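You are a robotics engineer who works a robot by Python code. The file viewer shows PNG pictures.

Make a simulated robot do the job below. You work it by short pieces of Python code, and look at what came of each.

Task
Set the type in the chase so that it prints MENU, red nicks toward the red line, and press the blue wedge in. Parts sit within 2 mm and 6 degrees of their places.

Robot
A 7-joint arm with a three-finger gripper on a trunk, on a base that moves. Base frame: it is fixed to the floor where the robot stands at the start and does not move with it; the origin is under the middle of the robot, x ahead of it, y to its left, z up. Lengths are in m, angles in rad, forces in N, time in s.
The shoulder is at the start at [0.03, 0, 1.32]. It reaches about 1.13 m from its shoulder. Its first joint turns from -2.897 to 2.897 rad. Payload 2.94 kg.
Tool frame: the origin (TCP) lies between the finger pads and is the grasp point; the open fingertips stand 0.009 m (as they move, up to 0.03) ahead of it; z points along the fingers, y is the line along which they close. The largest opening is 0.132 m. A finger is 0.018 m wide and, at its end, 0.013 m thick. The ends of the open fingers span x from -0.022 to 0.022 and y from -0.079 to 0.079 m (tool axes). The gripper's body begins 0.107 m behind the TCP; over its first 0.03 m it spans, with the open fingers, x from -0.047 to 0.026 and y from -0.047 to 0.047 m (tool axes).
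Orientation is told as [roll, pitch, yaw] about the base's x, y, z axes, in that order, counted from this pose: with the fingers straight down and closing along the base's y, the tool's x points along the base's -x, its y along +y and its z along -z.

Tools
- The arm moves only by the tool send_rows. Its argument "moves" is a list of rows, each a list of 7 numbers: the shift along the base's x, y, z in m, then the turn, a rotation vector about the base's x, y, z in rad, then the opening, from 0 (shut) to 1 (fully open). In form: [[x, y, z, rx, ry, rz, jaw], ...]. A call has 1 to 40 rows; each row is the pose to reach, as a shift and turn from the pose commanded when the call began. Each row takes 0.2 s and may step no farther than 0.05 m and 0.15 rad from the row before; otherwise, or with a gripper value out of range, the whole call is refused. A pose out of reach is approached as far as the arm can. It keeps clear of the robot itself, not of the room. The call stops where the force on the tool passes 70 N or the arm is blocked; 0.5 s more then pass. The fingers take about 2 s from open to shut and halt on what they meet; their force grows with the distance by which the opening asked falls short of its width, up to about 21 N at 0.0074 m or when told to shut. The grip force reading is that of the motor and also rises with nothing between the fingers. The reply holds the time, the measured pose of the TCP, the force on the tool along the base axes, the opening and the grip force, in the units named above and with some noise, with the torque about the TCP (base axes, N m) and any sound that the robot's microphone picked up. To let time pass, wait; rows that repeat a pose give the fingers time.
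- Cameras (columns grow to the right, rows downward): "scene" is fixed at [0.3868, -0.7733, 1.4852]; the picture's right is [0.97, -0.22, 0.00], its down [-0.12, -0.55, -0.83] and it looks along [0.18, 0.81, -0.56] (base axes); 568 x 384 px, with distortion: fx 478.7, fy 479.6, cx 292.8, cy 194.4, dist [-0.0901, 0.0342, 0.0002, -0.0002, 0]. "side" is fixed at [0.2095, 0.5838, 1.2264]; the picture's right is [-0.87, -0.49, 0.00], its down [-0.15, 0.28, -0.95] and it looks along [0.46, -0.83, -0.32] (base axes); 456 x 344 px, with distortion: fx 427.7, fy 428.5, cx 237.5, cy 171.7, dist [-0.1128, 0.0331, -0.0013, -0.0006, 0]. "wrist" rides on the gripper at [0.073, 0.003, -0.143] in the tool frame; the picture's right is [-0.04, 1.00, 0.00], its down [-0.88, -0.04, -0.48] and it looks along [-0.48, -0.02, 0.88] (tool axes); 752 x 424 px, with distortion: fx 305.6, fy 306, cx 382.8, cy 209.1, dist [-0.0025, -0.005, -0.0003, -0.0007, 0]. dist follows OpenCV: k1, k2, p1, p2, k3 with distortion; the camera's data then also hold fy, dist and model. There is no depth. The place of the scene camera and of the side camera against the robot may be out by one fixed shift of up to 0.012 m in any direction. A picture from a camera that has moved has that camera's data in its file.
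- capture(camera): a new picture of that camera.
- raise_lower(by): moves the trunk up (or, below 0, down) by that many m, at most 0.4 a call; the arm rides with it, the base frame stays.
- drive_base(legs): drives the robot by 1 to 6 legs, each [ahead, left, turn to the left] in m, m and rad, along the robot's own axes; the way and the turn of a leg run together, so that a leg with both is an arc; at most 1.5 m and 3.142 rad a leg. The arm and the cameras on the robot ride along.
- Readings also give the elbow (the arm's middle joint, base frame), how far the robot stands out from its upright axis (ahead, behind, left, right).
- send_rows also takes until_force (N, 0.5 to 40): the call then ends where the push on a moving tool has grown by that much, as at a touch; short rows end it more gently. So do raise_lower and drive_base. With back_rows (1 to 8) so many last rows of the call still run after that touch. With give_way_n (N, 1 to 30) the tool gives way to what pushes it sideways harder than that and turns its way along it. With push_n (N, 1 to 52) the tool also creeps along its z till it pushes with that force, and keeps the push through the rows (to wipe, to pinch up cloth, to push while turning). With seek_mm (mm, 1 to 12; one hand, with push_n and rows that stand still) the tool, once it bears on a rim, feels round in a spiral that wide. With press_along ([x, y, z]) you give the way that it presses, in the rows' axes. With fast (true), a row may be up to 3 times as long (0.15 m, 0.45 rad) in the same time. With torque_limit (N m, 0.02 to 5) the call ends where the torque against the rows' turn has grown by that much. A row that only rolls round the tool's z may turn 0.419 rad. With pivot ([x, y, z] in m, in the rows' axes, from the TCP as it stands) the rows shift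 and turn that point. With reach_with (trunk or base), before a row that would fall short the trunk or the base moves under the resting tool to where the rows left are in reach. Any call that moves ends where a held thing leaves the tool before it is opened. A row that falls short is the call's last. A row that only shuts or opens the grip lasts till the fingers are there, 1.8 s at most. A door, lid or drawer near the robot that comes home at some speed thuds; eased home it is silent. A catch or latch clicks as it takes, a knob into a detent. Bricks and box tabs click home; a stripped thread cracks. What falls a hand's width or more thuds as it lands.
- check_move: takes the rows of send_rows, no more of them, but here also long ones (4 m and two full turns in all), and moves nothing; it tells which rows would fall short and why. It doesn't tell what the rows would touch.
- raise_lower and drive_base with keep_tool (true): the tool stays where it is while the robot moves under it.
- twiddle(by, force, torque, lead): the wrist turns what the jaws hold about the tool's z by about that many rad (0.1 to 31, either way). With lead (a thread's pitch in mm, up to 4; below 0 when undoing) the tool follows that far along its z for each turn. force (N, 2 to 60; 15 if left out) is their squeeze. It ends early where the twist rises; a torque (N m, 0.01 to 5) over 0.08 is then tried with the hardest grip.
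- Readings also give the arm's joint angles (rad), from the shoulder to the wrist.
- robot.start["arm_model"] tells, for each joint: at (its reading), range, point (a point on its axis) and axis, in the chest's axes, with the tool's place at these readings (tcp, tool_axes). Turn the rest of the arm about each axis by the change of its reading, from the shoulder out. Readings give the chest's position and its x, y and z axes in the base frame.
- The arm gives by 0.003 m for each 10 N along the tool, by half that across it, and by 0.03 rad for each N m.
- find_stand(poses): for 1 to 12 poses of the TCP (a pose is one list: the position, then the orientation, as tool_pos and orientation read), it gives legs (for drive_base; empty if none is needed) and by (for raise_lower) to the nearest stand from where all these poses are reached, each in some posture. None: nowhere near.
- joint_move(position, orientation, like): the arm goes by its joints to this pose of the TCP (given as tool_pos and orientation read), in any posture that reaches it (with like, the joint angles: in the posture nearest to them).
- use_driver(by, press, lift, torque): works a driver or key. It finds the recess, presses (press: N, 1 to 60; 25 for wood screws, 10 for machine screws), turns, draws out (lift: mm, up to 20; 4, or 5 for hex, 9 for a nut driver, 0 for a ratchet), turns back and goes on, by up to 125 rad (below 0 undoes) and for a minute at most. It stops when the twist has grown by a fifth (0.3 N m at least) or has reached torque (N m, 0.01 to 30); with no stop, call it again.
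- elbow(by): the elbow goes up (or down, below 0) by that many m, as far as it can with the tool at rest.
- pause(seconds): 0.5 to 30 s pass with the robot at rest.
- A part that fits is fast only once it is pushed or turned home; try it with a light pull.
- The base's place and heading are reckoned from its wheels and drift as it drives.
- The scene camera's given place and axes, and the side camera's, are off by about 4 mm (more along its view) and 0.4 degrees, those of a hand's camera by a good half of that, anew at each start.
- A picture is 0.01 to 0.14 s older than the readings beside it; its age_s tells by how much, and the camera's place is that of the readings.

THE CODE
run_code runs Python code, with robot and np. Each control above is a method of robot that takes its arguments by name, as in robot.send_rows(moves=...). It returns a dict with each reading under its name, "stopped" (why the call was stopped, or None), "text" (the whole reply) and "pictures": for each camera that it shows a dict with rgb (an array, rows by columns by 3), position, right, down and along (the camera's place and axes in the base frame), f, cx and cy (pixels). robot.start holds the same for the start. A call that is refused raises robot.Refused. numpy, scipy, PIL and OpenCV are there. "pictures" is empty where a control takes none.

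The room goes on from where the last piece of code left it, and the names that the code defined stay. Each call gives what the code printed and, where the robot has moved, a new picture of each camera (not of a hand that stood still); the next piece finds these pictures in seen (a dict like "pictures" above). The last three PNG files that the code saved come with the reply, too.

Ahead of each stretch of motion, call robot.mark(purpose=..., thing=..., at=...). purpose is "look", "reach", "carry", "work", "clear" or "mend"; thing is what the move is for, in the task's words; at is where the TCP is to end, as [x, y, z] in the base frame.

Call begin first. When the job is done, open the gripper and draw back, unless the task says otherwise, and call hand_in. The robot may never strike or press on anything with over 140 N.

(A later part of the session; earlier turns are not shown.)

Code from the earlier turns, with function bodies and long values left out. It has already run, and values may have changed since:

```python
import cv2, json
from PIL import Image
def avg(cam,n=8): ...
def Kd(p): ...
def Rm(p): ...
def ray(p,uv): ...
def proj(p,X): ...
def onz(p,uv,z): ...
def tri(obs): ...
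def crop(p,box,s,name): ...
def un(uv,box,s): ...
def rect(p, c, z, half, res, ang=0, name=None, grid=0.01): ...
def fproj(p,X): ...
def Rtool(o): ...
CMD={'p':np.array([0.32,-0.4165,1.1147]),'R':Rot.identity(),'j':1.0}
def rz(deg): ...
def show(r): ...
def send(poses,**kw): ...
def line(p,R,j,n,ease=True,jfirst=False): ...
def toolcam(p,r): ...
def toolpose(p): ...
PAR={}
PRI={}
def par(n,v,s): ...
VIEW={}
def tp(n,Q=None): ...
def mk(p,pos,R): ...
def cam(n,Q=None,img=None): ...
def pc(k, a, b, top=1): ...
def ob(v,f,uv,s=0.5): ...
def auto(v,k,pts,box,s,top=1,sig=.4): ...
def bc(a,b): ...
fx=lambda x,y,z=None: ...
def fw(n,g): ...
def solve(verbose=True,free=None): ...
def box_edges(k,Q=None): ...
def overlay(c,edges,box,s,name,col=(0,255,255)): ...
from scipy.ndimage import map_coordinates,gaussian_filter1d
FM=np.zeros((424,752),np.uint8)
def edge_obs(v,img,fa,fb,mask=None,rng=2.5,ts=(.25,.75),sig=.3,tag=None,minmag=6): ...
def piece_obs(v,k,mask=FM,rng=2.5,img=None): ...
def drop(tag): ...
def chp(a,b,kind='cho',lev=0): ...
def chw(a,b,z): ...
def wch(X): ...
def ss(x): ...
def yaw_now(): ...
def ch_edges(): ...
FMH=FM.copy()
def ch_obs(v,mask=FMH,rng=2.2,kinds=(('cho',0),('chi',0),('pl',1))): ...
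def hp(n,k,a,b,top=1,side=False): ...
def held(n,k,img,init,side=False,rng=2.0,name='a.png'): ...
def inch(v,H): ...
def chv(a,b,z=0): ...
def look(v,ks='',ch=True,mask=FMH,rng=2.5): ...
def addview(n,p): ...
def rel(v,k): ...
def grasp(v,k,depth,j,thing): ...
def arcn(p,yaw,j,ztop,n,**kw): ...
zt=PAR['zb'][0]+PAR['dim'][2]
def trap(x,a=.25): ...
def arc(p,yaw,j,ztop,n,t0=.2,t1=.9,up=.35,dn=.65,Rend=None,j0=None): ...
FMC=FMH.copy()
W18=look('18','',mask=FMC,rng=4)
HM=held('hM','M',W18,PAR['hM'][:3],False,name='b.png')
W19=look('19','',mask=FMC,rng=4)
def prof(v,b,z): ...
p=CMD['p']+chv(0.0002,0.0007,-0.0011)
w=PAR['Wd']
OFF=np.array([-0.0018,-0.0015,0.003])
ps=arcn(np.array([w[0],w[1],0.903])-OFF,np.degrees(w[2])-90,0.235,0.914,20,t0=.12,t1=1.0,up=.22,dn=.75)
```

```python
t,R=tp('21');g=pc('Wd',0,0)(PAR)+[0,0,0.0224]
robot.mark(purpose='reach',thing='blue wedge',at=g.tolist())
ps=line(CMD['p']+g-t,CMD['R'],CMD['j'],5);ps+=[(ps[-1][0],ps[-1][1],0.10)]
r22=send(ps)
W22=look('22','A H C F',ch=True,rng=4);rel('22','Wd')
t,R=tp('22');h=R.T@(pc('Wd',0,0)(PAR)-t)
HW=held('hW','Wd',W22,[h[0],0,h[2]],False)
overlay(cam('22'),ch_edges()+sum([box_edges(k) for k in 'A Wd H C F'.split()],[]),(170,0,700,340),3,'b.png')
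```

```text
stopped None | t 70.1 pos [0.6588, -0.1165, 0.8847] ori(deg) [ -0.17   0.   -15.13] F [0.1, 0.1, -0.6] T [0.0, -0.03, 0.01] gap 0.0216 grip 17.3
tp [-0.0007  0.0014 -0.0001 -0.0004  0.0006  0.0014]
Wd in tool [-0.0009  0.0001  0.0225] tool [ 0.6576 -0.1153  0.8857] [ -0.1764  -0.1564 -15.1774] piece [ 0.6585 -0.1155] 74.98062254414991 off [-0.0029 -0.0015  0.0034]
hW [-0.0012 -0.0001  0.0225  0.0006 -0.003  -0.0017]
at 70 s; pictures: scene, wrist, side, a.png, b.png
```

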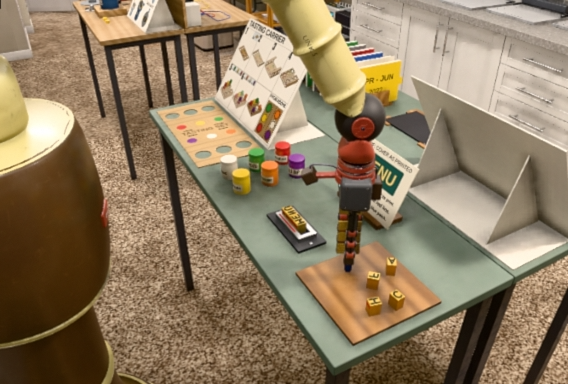

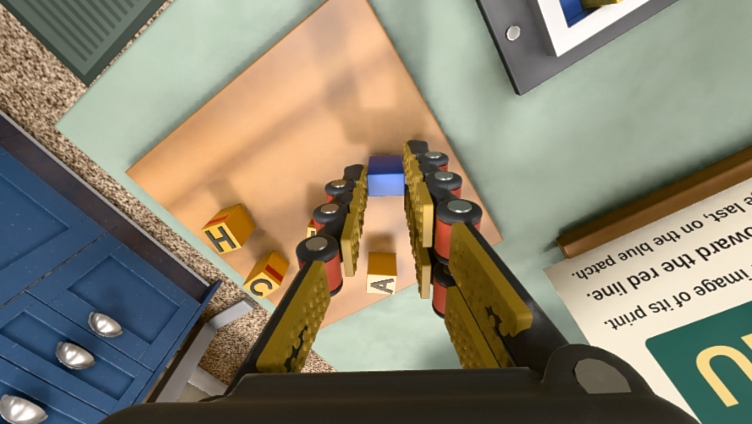

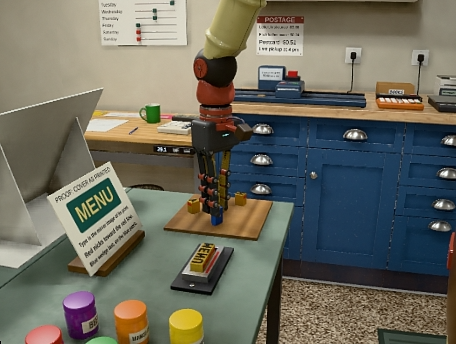

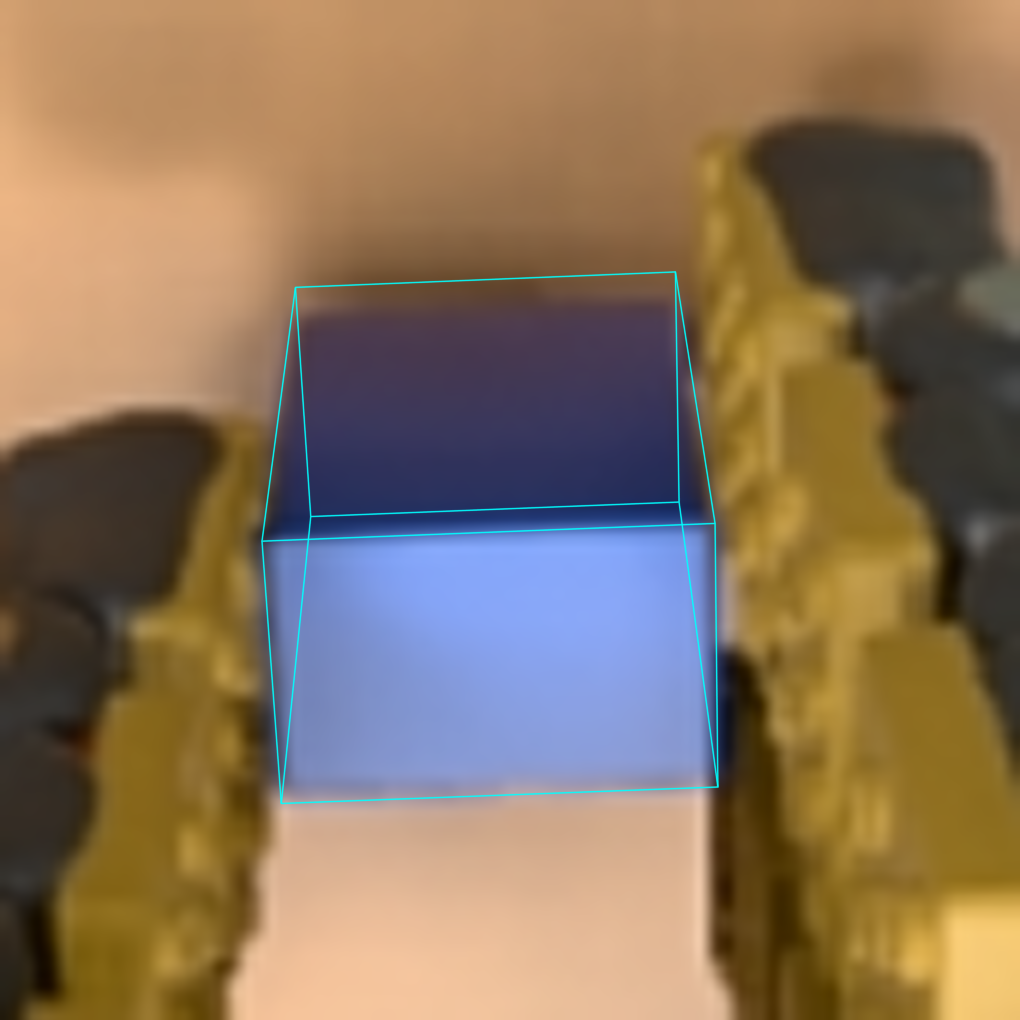

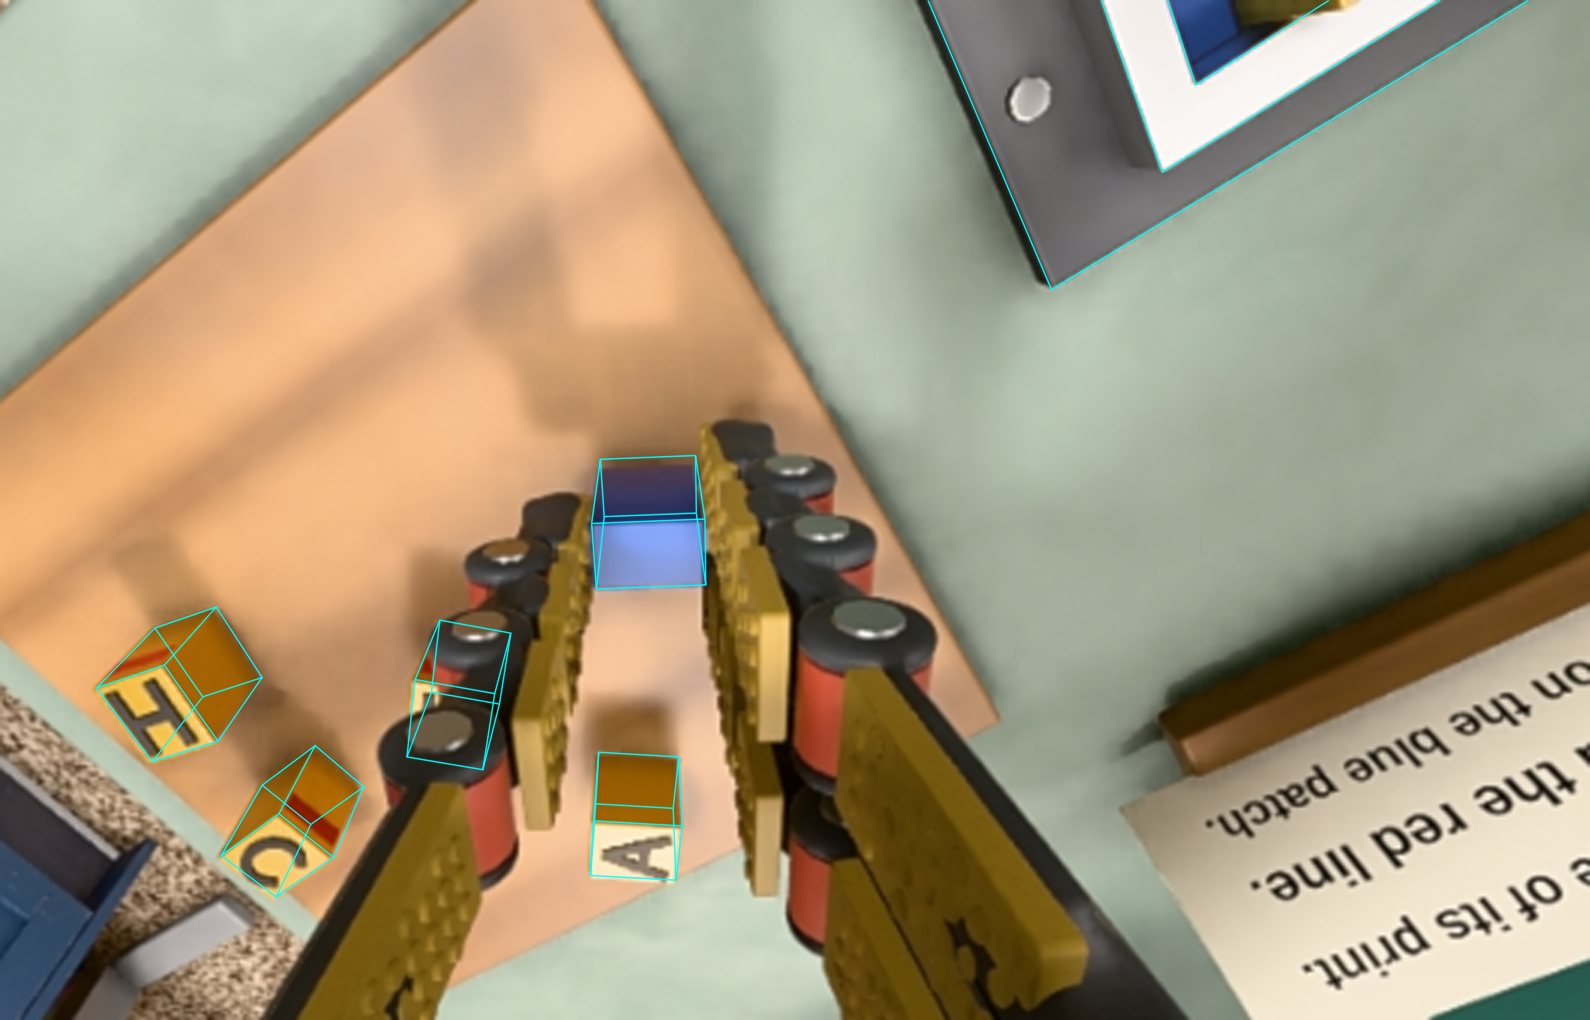

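```python
OFF=np.array([-0.002,-0.0016,0.0033])
robot.mark(purpose='carry',thing='blue wedge',at=chw(0,-0.036,0.9035).tolist())
ps=arcn(chw(0.0,-0.0363,0.9045)-OFF,np.degrees(PAR['ch'][2])-90+0.1,0.10,0.922,15,t0=.15,t1=.88,up=.35,dn=.7);print(len(ps))
r23=send(ps)
FMC=FMH.copy();FMC[0:210,357:408]=1
W23=look('23','F H C A',mask=FMC,rng=4)
HW=held('hW','Wd',W23,PAR['hW'][:3],False,name='b.png');inch('23',HW)
overlay(cam('23'),ch_edges(),(300,0,480,230),6,'a.png')
rect(cam('23'),chw(0,0.0,0),zt,(0.027,0.058),0.00008,PAR['ch'][2],'c.png',0.005);
```

```text
15
stopped None | t 73.4 pos [0.5993, 0.0032, 0.9033] ori(deg) [ -0.23  -0.17 -73.68] F [-0.5, -0.4, 0.2] T [-0.02, 0.03, 0.0] gap 0.0216 grip 17.1
tp [ 0.0008  0.0003 -0.0004 -0.0006 -0.0008  0.0002]
hW [-0.0014  0.0003  0.0225  0.0033  0.0031 -0.0208]
foot [ -0.5  -37.66 844.01] [[10.0, -30.5], [-11.3, -31.1], [-11.0, -44.8], [10.3, -44.3]]
top [ -0.32 -37.63 881.77] [[10.2, -30.5], [-11.2, -31.0], [-10.8, -44.8], [10.5, -44.2]]
tool [0.5982 0.0034 0.9042] [ -0.0807  -0.225  -73.7809] off [-0.0026 -0.0016  0.003 ]
at 73 s; pictures: scene, wrist, side, b.png, a.png, c.png
```

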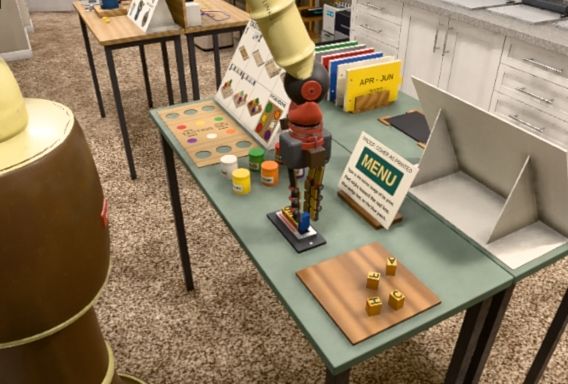

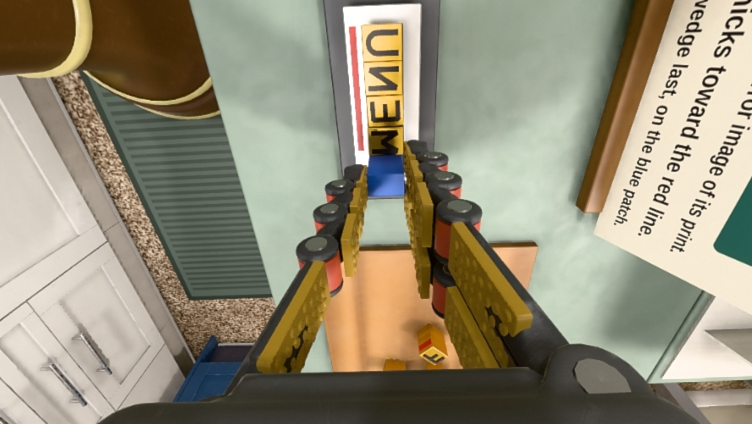

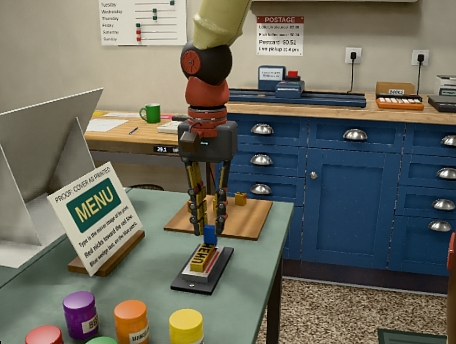

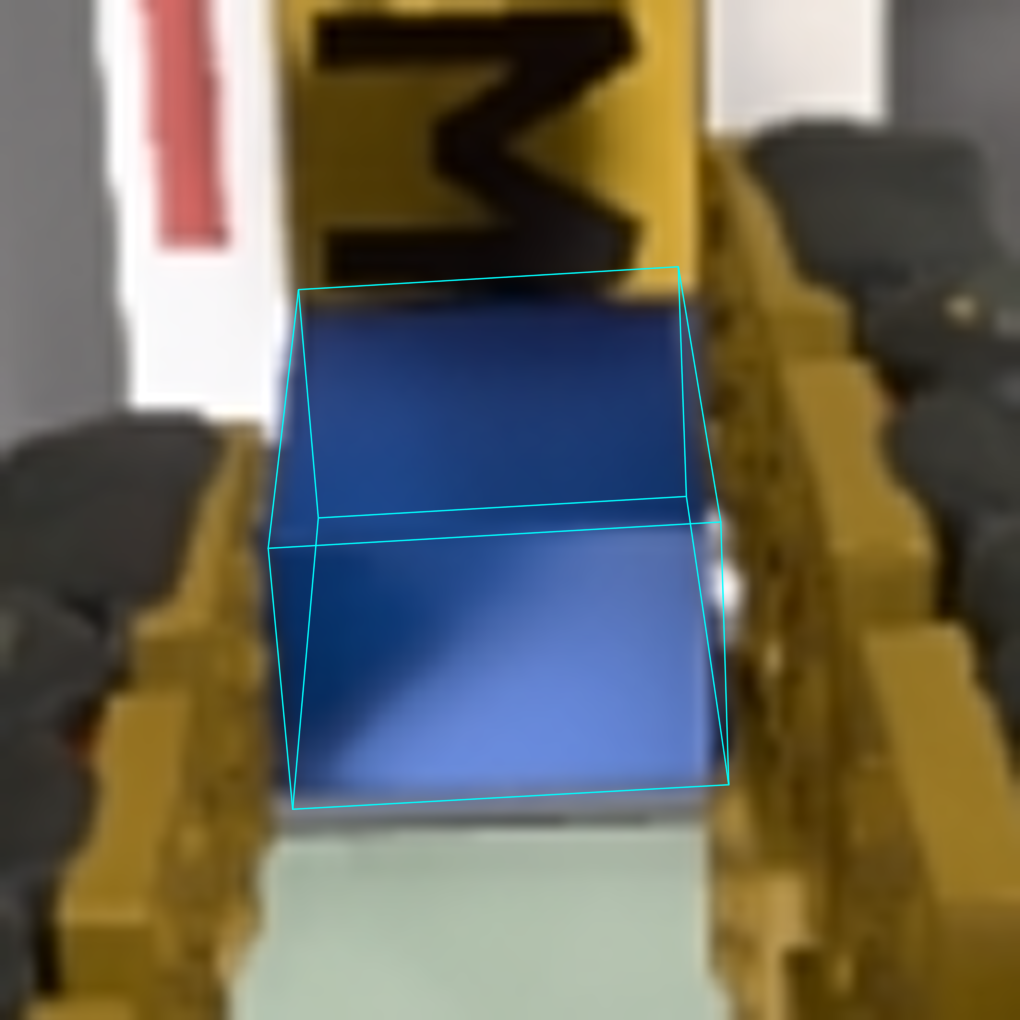

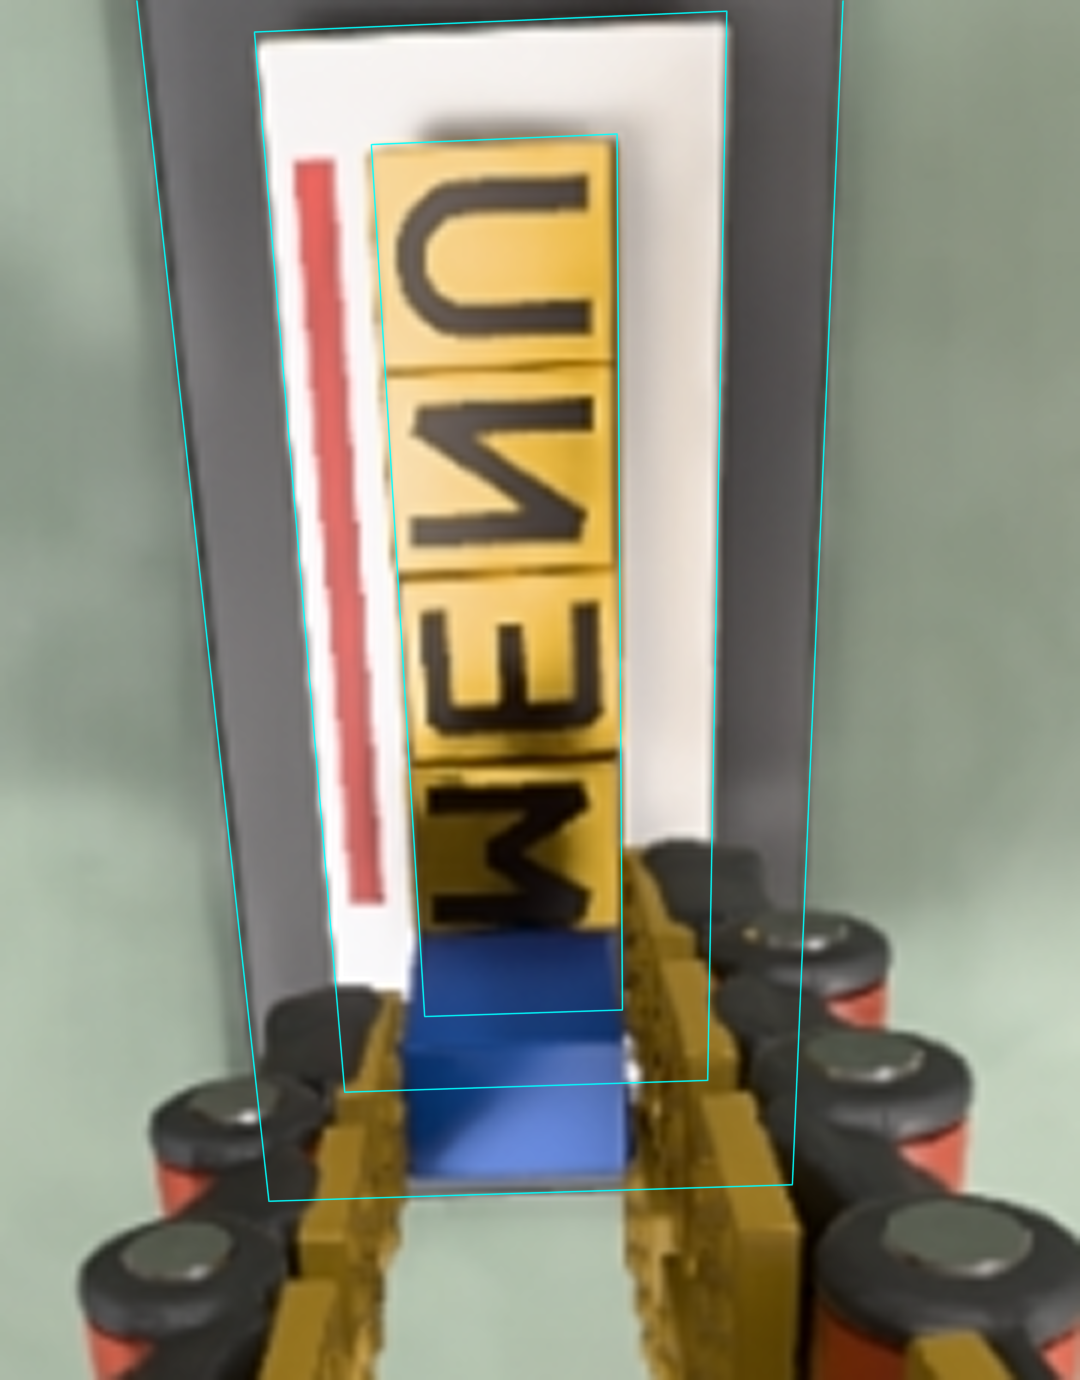

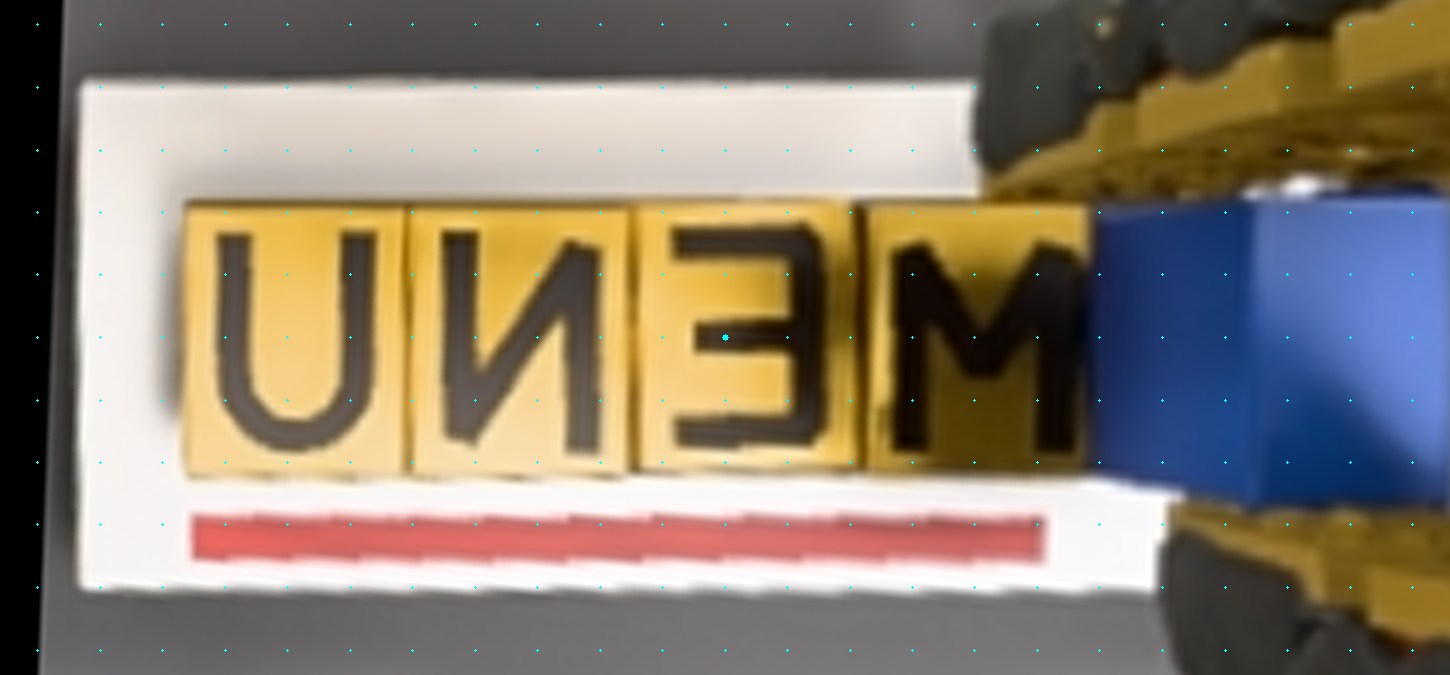

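```python
def redends(v):
    b=np.arange(-40,50,.05)/1000;I=VIEW[v][0]['rgb'].astype(float);out=[]
    for a in(-0.0178,-0.017,-0.0162):
        uv=fproj(cam(v),np.array([chw(a,x,PAR['chz'][0]) for x in b]))
        g=[map_coordinates(I[...,c],[uv[:,1],uv[:,0]],order=1) for c in(0,1)];out.append((g[0]-g[1])/(g[0]+1))
    d=gaussian_filter1d(np.mean(out,0),6,order=1)
    m1=(b>-.033)&(b<-.027);m2=(b>.040)&(b<.047)
    return (b[m1][d[m1].argmax()]*1000).round(2),(b[m2][d[m2].argmin()]*1000).round(2)
for v in('4','5','7','9','10','11','12','13','15','19','20','23'): print(v,redends(v))
PAR['hW']=np.array([-0.0011,0.0,0.0225,0,0,0]);PRI['hW']=(PAR['hW'].copy(),PRI['hW'][1])
ob('23',chp(-1,1),un((256,40),(300,0),6),.3);ob('23',chp(1,1),un((729,20),(300,0),6),.3)
edge_obs('23',W23,chp(-.2,-1,'pl',1),chp(.2,-1,'pl',1),None,2.5,tag='x')
solve(False,['tp23']);print(PAR['tp23'],redends('23'));inch('23',HW)
S23=avg('scene');D23=avg('side')
Image.fromarray(np.hstack([crop(S23,(270,195,335,260),10,None),crop(D23,(175,215,240,280),10,None)])).save('a.png')
```

```text
4 (np.float64(-29.95), np.float64(43.6))
5 (np.float64(-30.05), np.float64(42.7))
7 (np.float64(-30.1), np.float64(40.05))
9 (np.float64(-29.85), np.float64(43.65))
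10 (np.float64(-30.45), np.float64(43.0))
11 (np.float64(-29.3), np.float64(44.5))
12 (np.float64(-29.0), np.float64(44.2))
13 (np.float64(-29.05), np.float64(43.9))
15 (np.float64(-28.45), np.float64(43.95))
19 (np.float64(-30.2), np.float64(44.6))
20 (np.float64(-32.35), np.float64(44.65))
23 (np.float64(-30.35), np.float64(43.25))
[ 0.0005  0.0009 -0.0001 -0.001  -0.001   0.0002] (np.float64(-29.85), np.float64(43.85))
foot [ -0.67 -36.92 844.33] [[10.0, -30.0], [-11.4, -30.1], [-11.3, -43.8], [10.0, -43.7]]
top [ -0.63 -36.75 882.09] [[10.0, -29.8], [-11.3, -29.9], [-11.3, -43.7], [10.1, -43.6]]
tool [0.598  0.004  0.9046] [ -0.071   -0.2516 -73.7834] off [-0.0028 -0.001   0.0034]
at 73 s; pictures: a.png
```

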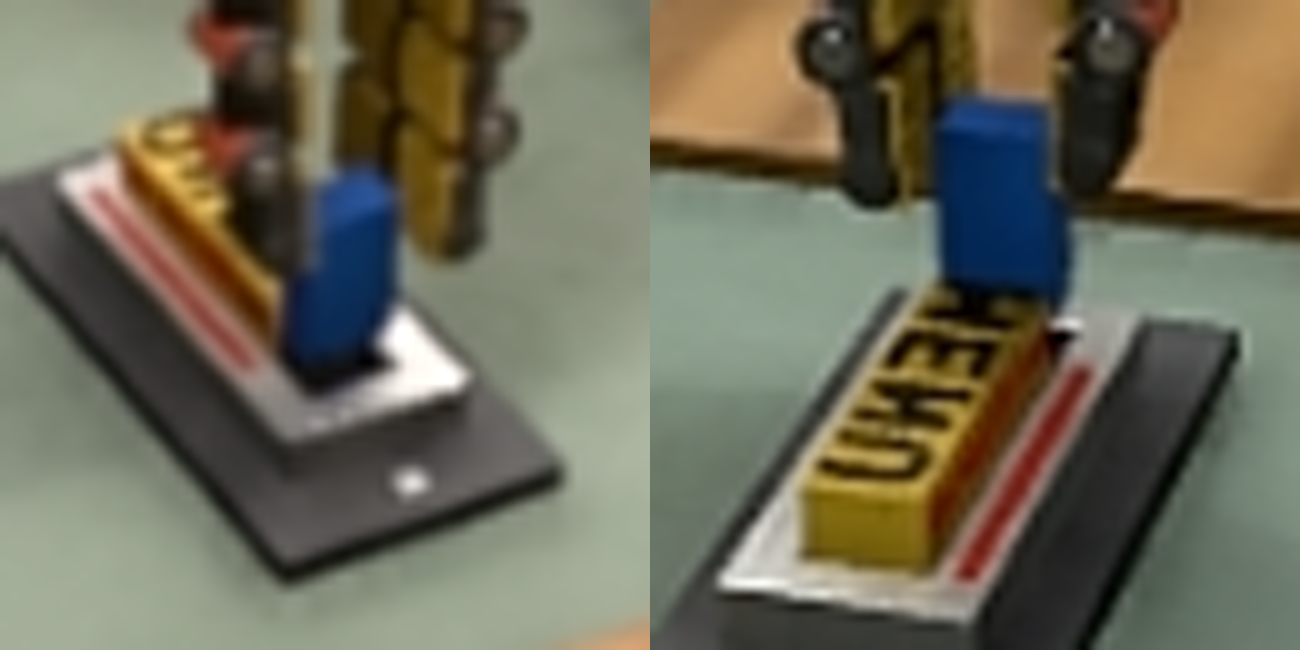

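```python
robot.mark(purpose='work',thing='blue wedge',at=chw(0,-0.0356,0.8857).tolist())
p=CMD['p'].copy()
ps=[(p+chv(0.0007*s,0.0003*s,-dz),CMD['R'],0.10) for s,dz in((.5,0.0012),(.9,0.003),(1,0.0055),(1,0.008),(1,0.0105),(1,0.013),(1,0.015),(1,0.017),(1,0.0185),(1,0.020),(1,0.021),(1,0.022))]
r24=send(ps,until_force=12);print(r24['text'])
W24=look('24','F H C A',mask=FMC,rng=4);inch('24',HW);print(redends('24'))
overlay(cam('24'),ch_edges(),(300,0,480,230),5,'a.png')
S24=avg('scene');D24=avg('side')
Image.fromarray(np.hstack([crop(S24,(270,195,335,260),10,None),crop(D24,(175,215,240,280),10,None)])).save('b.png')
Image.fromarray(np.hstack([crop(W23,(350,130,420,215),10,None),crop(W24,(350,130,420,215),10,None)])).save('c.png')
```

```text
stopped None | t 76.0 pos [0.5989, 0.0034, 0.8854] ori(deg) [ -0.29  -0.29 -73.68] F [-2.7, -3.6, 8.0] T [-0.12, 0.1, -0.02] gap 0.0216 grip 17.4
clock: 76.0
tool_pos: [0.5989, 0.0034, 0.8854]
orientation: [-0.005, -0.005, -1.286]
force: [-2.7, -3.6, 8.0]
torque: [-0.12, 0.1, -0.02]
finger_gap: 0.0216
grip_force: 17.4
joint angles: [0.017, 0.616, 0.693, 1.422, 0.019, 0.403, 1.251]
elbow: [0.3841, -0.0068, 1.52]
joints allow a turn about the tool's z of: [1.571, -4.189]
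trunk travel left (down, up): [-0.384, 0.156]
robot x, y, heading: [-0.002, -0.0007, 0.001]
stands out: [0.653, 0.27, 0.296, 0.27]
chest position: [0.0139, 0.0162, 1.3213]
chest axes: [[0.9999, -0.0002, -0.0106], [0.0001, 0.9999, -0.0122], [0.0106, 0.0122, 0.9999]]
heard: snap
tp [ 0.0011  0.001  -0.0006  0.0006 -0.0003 -0.0004]
foot [  0.1  -37.34 824.63] [[10.7, -30.4], [-10.6, -30.5], [-10.5, -44.3], [10.8, -44.2]]
top [  0.25 -37.16 862.39] [[10.9, -30.2], [-10.5, -30.3], [-10.4, -44.1], [11.0, -44.0]]
tool [0.599  0.0038 0.8849] [ -0.2374  -0.2635 -73.7153] off [-0.0024 -0.0017  0.0057]
(np.float64(-29.7), np.float64(43.7))
at 76 s; pictures: scene, wrist, side, a.png, b.png, c.png
```

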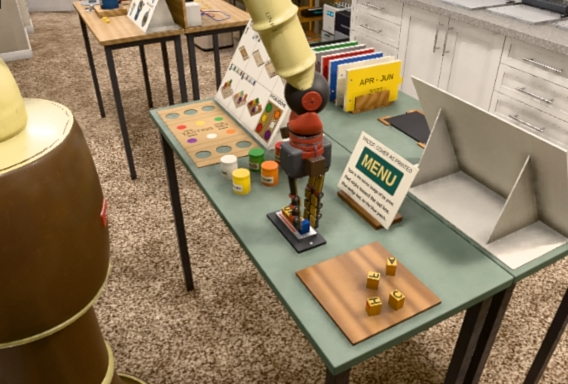

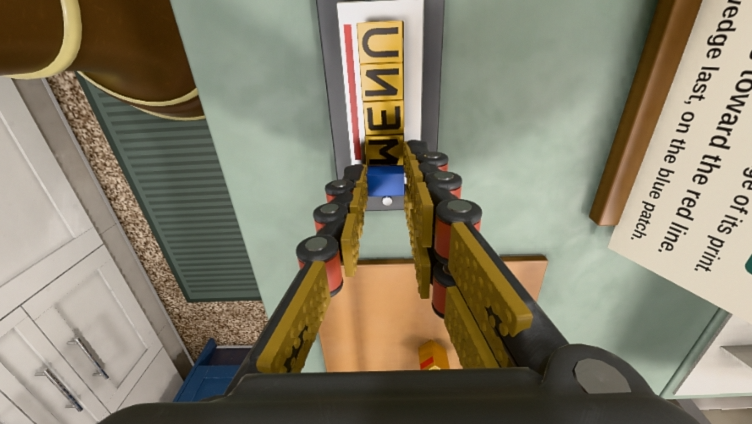

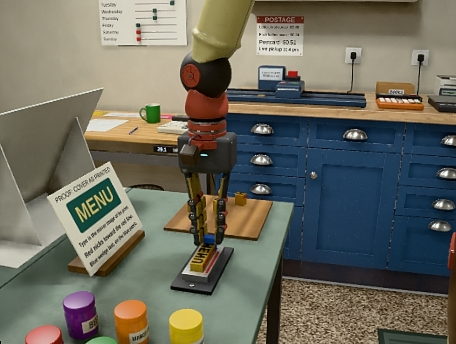

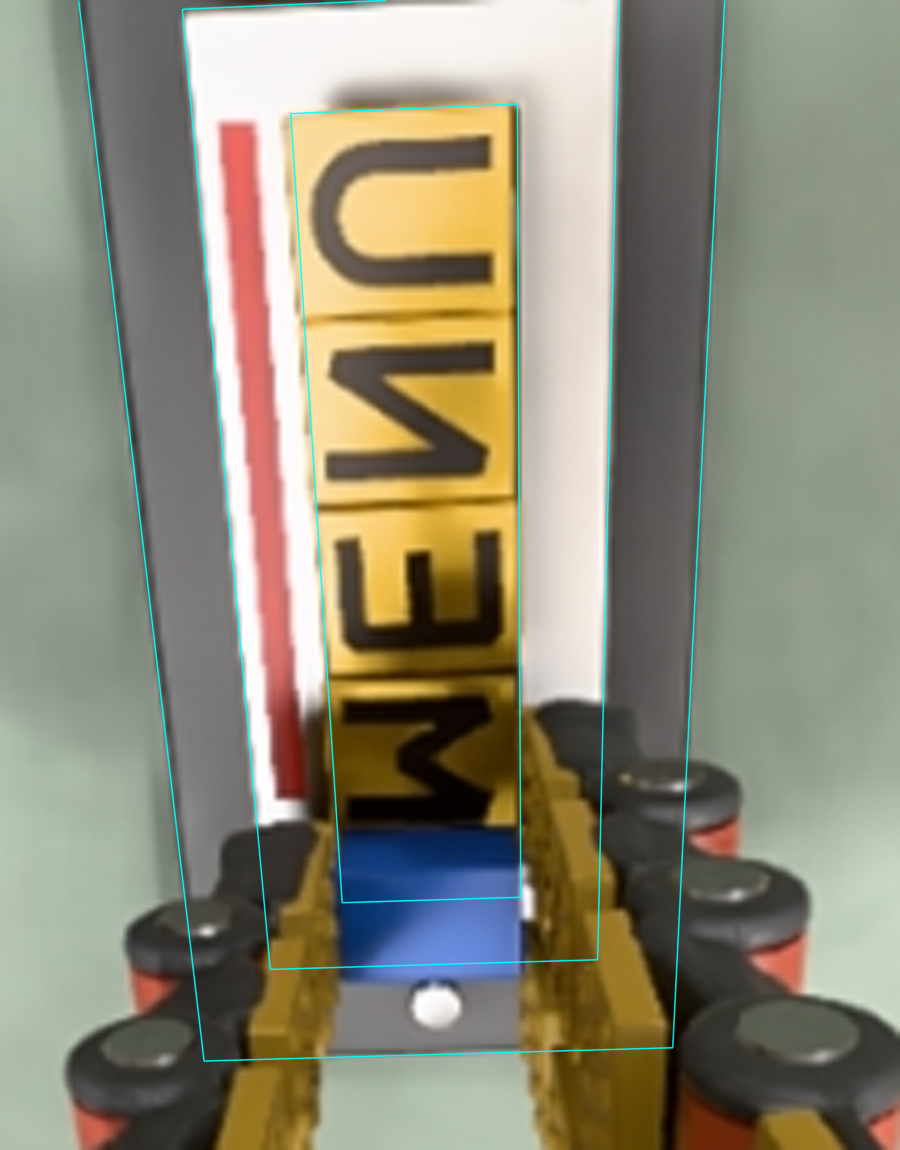

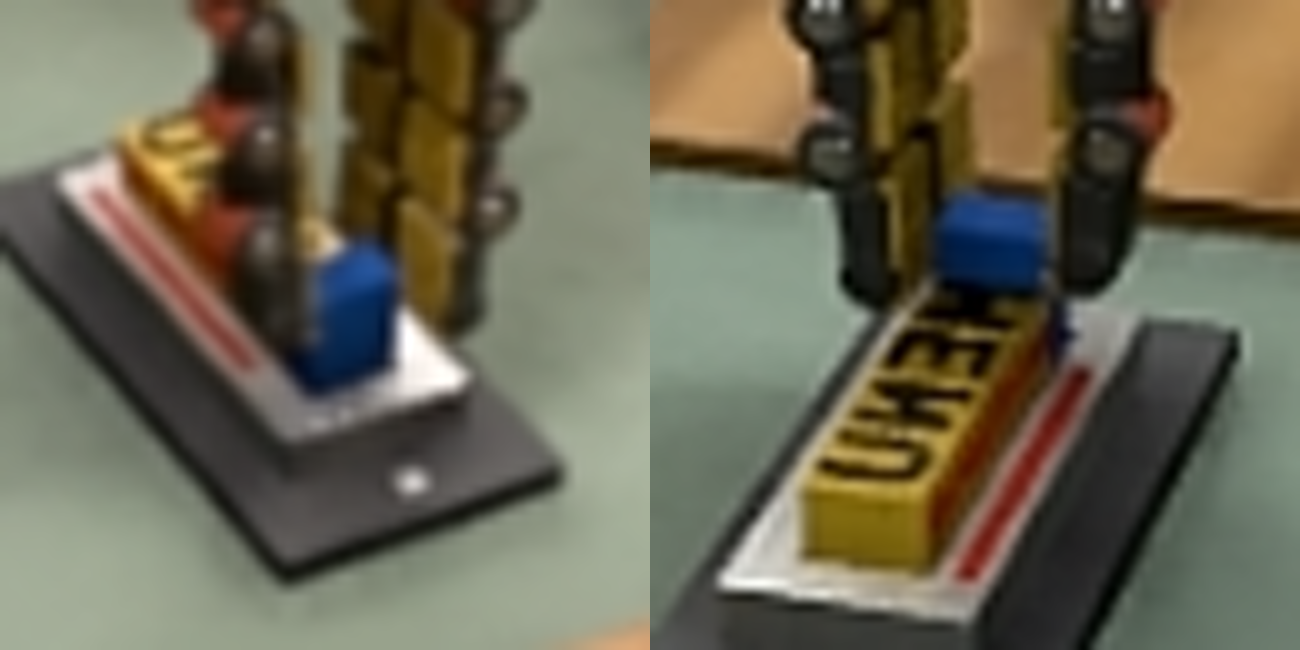

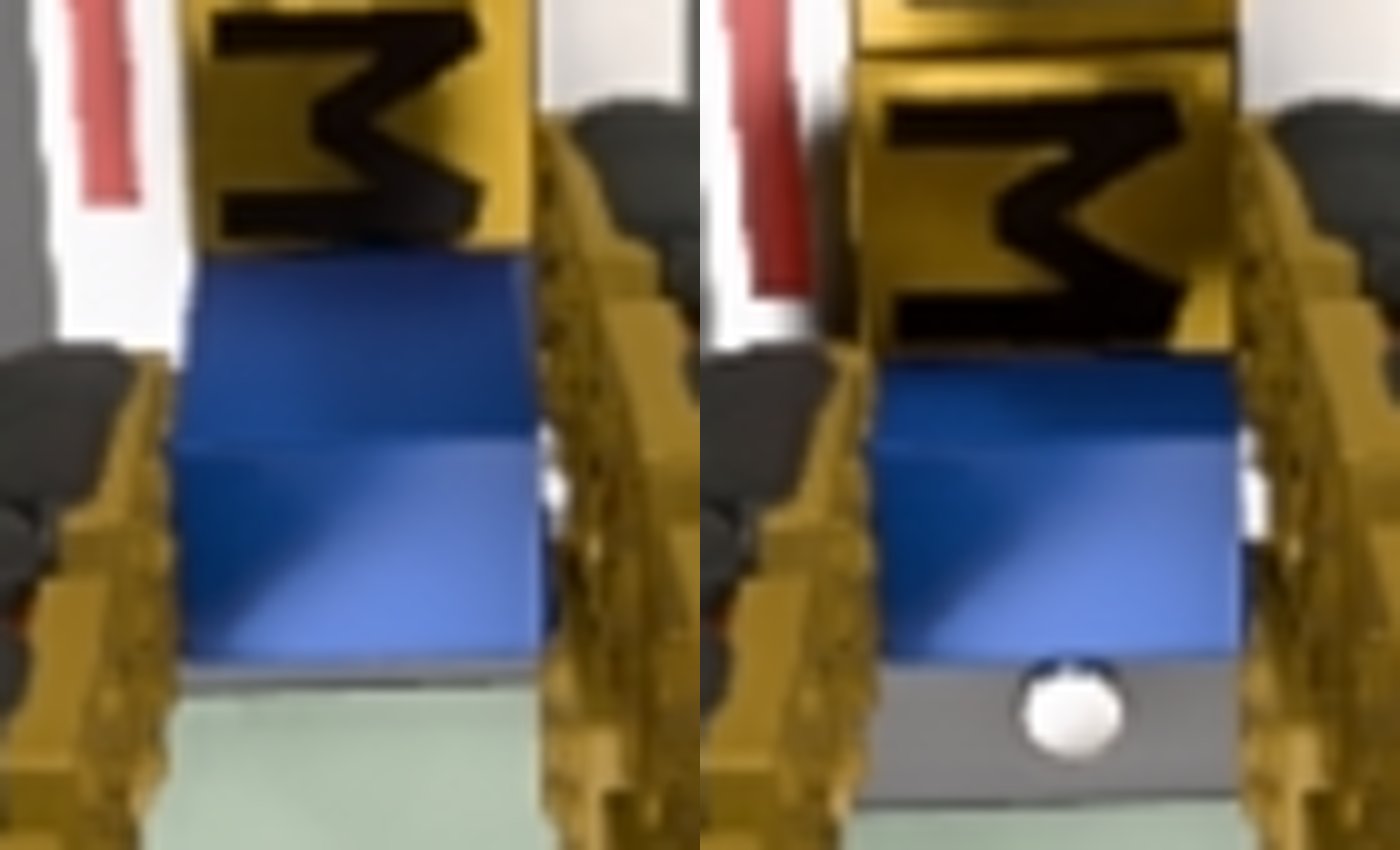

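```python
robot.mark(purpose='work',thing='blue wedge',at=chw(0,-0.036,0.886).tolist())
p=CMD['p'].copy()
ps=[(p+np.array([-0.0002,-0.0003,dz]),CMD['R'],0.10) for dz in(0.0015,0.003,0.004,0.004,0.004)]
r25=send(ps);print(r25['text'])
W25=look('25','F H C A',mask=FMC,rng=4);inch('25',HW);print(redends('25'))
```

```text
stopped None | t 77.1 pos [0.5989, 0.0034, 0.8854] ori(deg) [ -0.29  -0.29 -73.68] F [0.2, -0.8, -0.9] T [-0.05, 0.06, 0.0] gap 0.0216 grip 17.0
clock: 77.1
tool_pos: [0.5989, 0.0034, 0.8854]
orientation: [-0.005, -0.005, -1.286]
force: [0.2, -0.8, -0.9]
mean force: [-1.1, -1.91, -0.35]
torque: [-0.05, 0.06, 0.0]
finger_gap: 0.0216
grip_force: 17.0
joint angles: [0.019, 0.613, 0.695, 1.428, 0.021, 0.4, 1.248]
elbow: [0.3856, -0.0069, 1.519]
joints allow a turn about the tool's z of: [1.571, -4.189]
trunk travel left (down, up): [-0.384, 0.156]
robot x, y, heading: [-0.002, -0.0007, 0.001]
stands out: [0.652, 0.27, 0.297, 0.27]
chest position: [0.0147, 0.0167, 1.3219]
chest axes: [[0.9999, -0.0002, -0.0118], [0.0, 0.9999, -0.0125], [0.0118, 0.0125, 0.9999]]
tp [ 0.0011  0.0009 -0.0006  0.0005 -0.0003 -0.0003]
foot [  0.06 -37.5  824.59] [[10.7, -30.6], [-10.7, -30.7], [-10.6, -44.4], [10.8, -44.3]]
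top [  0.19 -37.33 862.34] [[10.8, -30.4], [-10.5, -30.5], [-10.4, -44.3], [10.9, -44.1]]
tool [0.599  0.0037 0.8848] [ -0.1989  -0.2613 -73.6993] off [-0.0022 -0.0015  0.0016]
(np.float64(-29.85), np.float64(43.55))
at 77 s; pictures: scene, wrist, side
```

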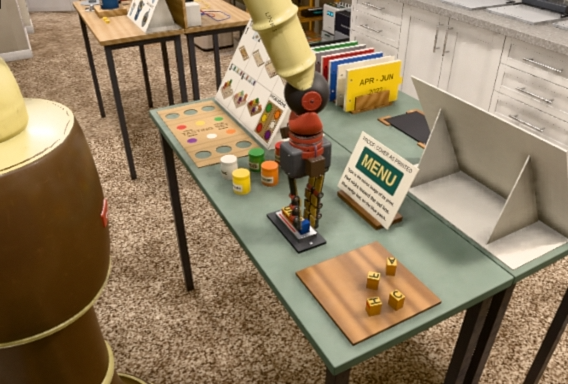

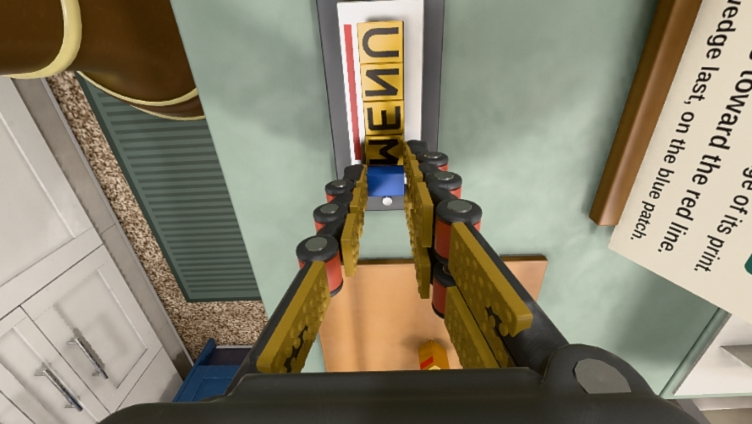

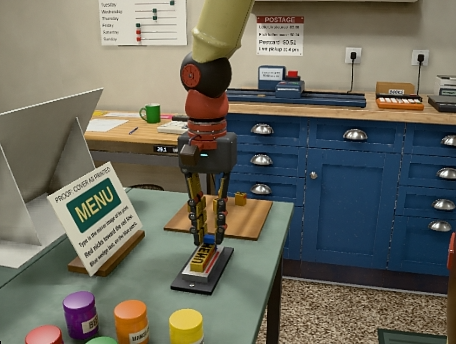

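```python
p=CMD['p'].copy()
ps=[(p+np.array([-0.0001,-0.0002,dz]),CMD['R'],0.10) for dz in(0.0009,0.0016,0.0016,0.0016,0.0016)]
r26=send(ps);print(r26['text'])
W26=look('26','F H C A',mask=FMC,rng=4);inch('26',HW);print(redends('26'))
```

```text
stopped None | t 78.2 pos [0.5989, 0.0032, 0.8854] ori(deg) [ -0.23  -0.06 -73.68] F [0.1, 3.6, -7.4] T [0.07, 0.0, -0.02] gap 0.0216 grip 16.9
clock: 78.2
tool_pos: [0.5989, 0.0032, 0.8854]
orientation: [-0.004, -0.001, -1.286]
force: [0.1, 3.6, -7.4]
mean force: [0.16, 2.87, -6.04]
torque: [0.07, 0.0, -0.02]
finger_gap: 0.0216
grip_force: 16.9
joint angles: [0.023, 0.609, 0.696, 1.429, 0.031, 0.398, 1.236]
elbow: [0.3847, -0.0089, 1.5228]
joints allow a turn about the tool's z of: [1.571, -4.189]
trunk travel left (down, up): [-0.384, 0.156]
robot x, y, heading: [-0.002, -0.0007, 0.001]
stands out: [0.653, 0.27, 0.298, 0.27]
chest position: [0.0153, 0.0178, 1.3218]
chest axes: [[0.9999, 0.0, -0.0125], [-0.0001, 0.9999, -0.0132], [0.0125, 0.0132, 0.9998]]
tp [ 0.0015 -0.0006 -0.0005 -0.0006 -0.001   0.0003]
foot [  0.04 -36.98 824.67] [[10.7, -30.1], [-10.7, -30.2], [-10.6, -43.9], [10.7, -43.8]]
top [  0.19 -36.97 862.43] [[10.8, -30.0], [-10.5, -30.1], [-10.5, -43.9], [10.9, -43.8]]
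tool [0.5989 0.0039 0.8849] [ -0.2247  -0.0219 -73.7661] off [-0.0022 -0.0011  0.0001]
(np.float64(-29.4), np.float64(44.05))
at 78 s; pictures: scene, wrist, side
```

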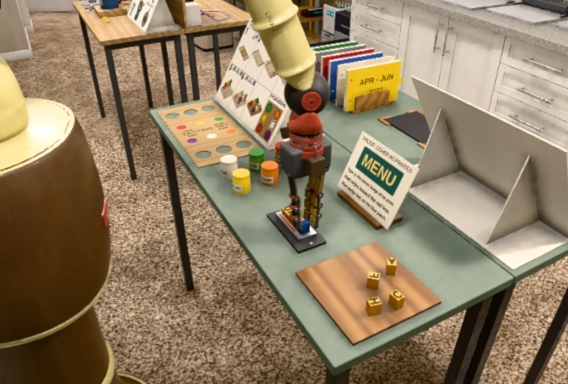

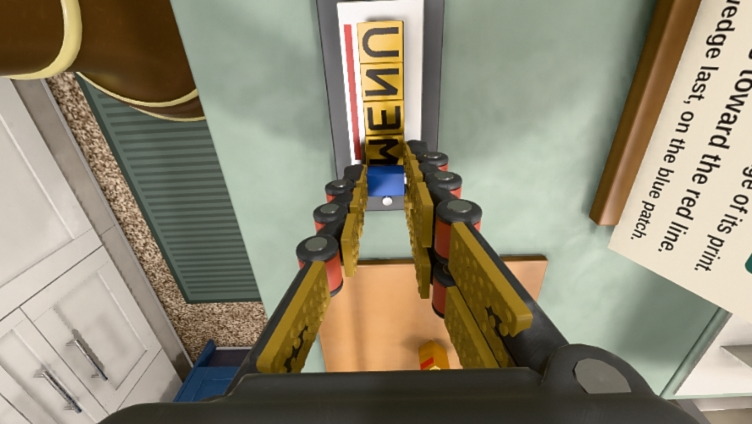

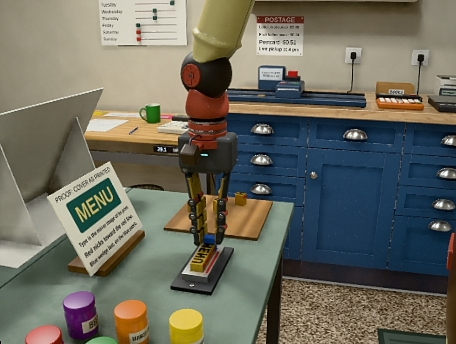

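```python
robot.mark(purpose='clear',thing='blue wedge',at=[0.599,0.004,0.99])
p=CMD['p']+[0,0,-0.0012]
ps=[(p,CMD['R'],0.10),(p,CMD['R'],0.26)]+[(p+[0,0,0.105*ss(i/9)],CMD['R'],0.26+0.74*i/9) for i in range(1,10)]
r27=send(ps);print(r27['text'])
W27=avg('wrist');S27=avg('scene');D27=avg('side');addview('27',W27)
par('Wc',[*chw(0,-0.037,0)[:2],PAR['ch'][2]],[.003,.003,.05])
c=cam('27');mk_=np.zeros((424,752),np.uint8)
pts=fproj(c,np.array([chw(a,b,z) for a in(-.013,.013) for b in(-.046,.046) for z in(.838,.865)]))
cv2.fillConvexPoly(mk_,cv2.convexHull(pts.astype(np.int32)),1);mk_[365:]=1
for g in(3,1.4):
    ch_obs('27',mk_,g)
    for k in 'F H C A'.split(): drop(('27',k));piece_obs('27',k,mk_,g)
    solve(False,['tp27'])
print(redends('27'))
a=rect(cam('27'),chw(0,0.0,0),zt,(0.025,0.058),0.00008,PAR['ch'][2],None,0.005)
b=rect(cam('27'),chw(0,0.0,0),0.8626,(0.025,0.058),0.00008,PAR['ch'][2],None,0.005)
Image.fromarray(np.vstack([a,b])).save('a.png')
Image.fromarray(np.hstack([crop(S27,(265,195,335,260),10,None),crop(D27,(168,228,240,293),10,None)])).save('b.png')
overlay(cam('27'),ch_edges()+sum([box_edges(k) for k in 'A H C F'.split()],[]),(300,0,540,330),4,'c.png')
```

```text
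stopped None | t 81.1 pos [0.6006, 0.0006, 0.9917] ori(deg) [  0.23  -0.06 -73.85] F [0.3, -0.2, 0.3] T [-0.01, 0.06, 0.0] gap 0.1317 grip 0.1
clock: 81.1
tool_pos: [0.6006, 0.0006, 0.9917]
orientation: [0.004, -0.001, -1.289]
force: [0.3, -0.2, 0.3]
torque: [-0.01, 0.06, 0.0]
finger_gap: 0.1317
grip_force: 0.1
joint angles: [0.026, 0.417, 0.646, 1.538, 0.024, 0.527, 1.241]
elbow: [0.3366, -0.0083, 1.5997]
joints allow a turn about the tool's z of: [1.571, -4.189]
trunk travel left (down, up): [-0.384, 0.156]
robot x, y, heading: [-0.002, -0.0007, 0.001]
stands out: [0.69, 0.27, 0.297, 0.27]
chest position: [0.0149, 0.0163, 1.3214]
chest axes: [[0.9999, -0.0001, -0.0112], [0.0, 0.9999, -0.0125], [0.0112, 0.0125, 0.9999]]
(np.float64(-29.95), np.float64(43.5))
at 81 s; pictures: scene, wrist, side, a.png, b.png, c.png
```

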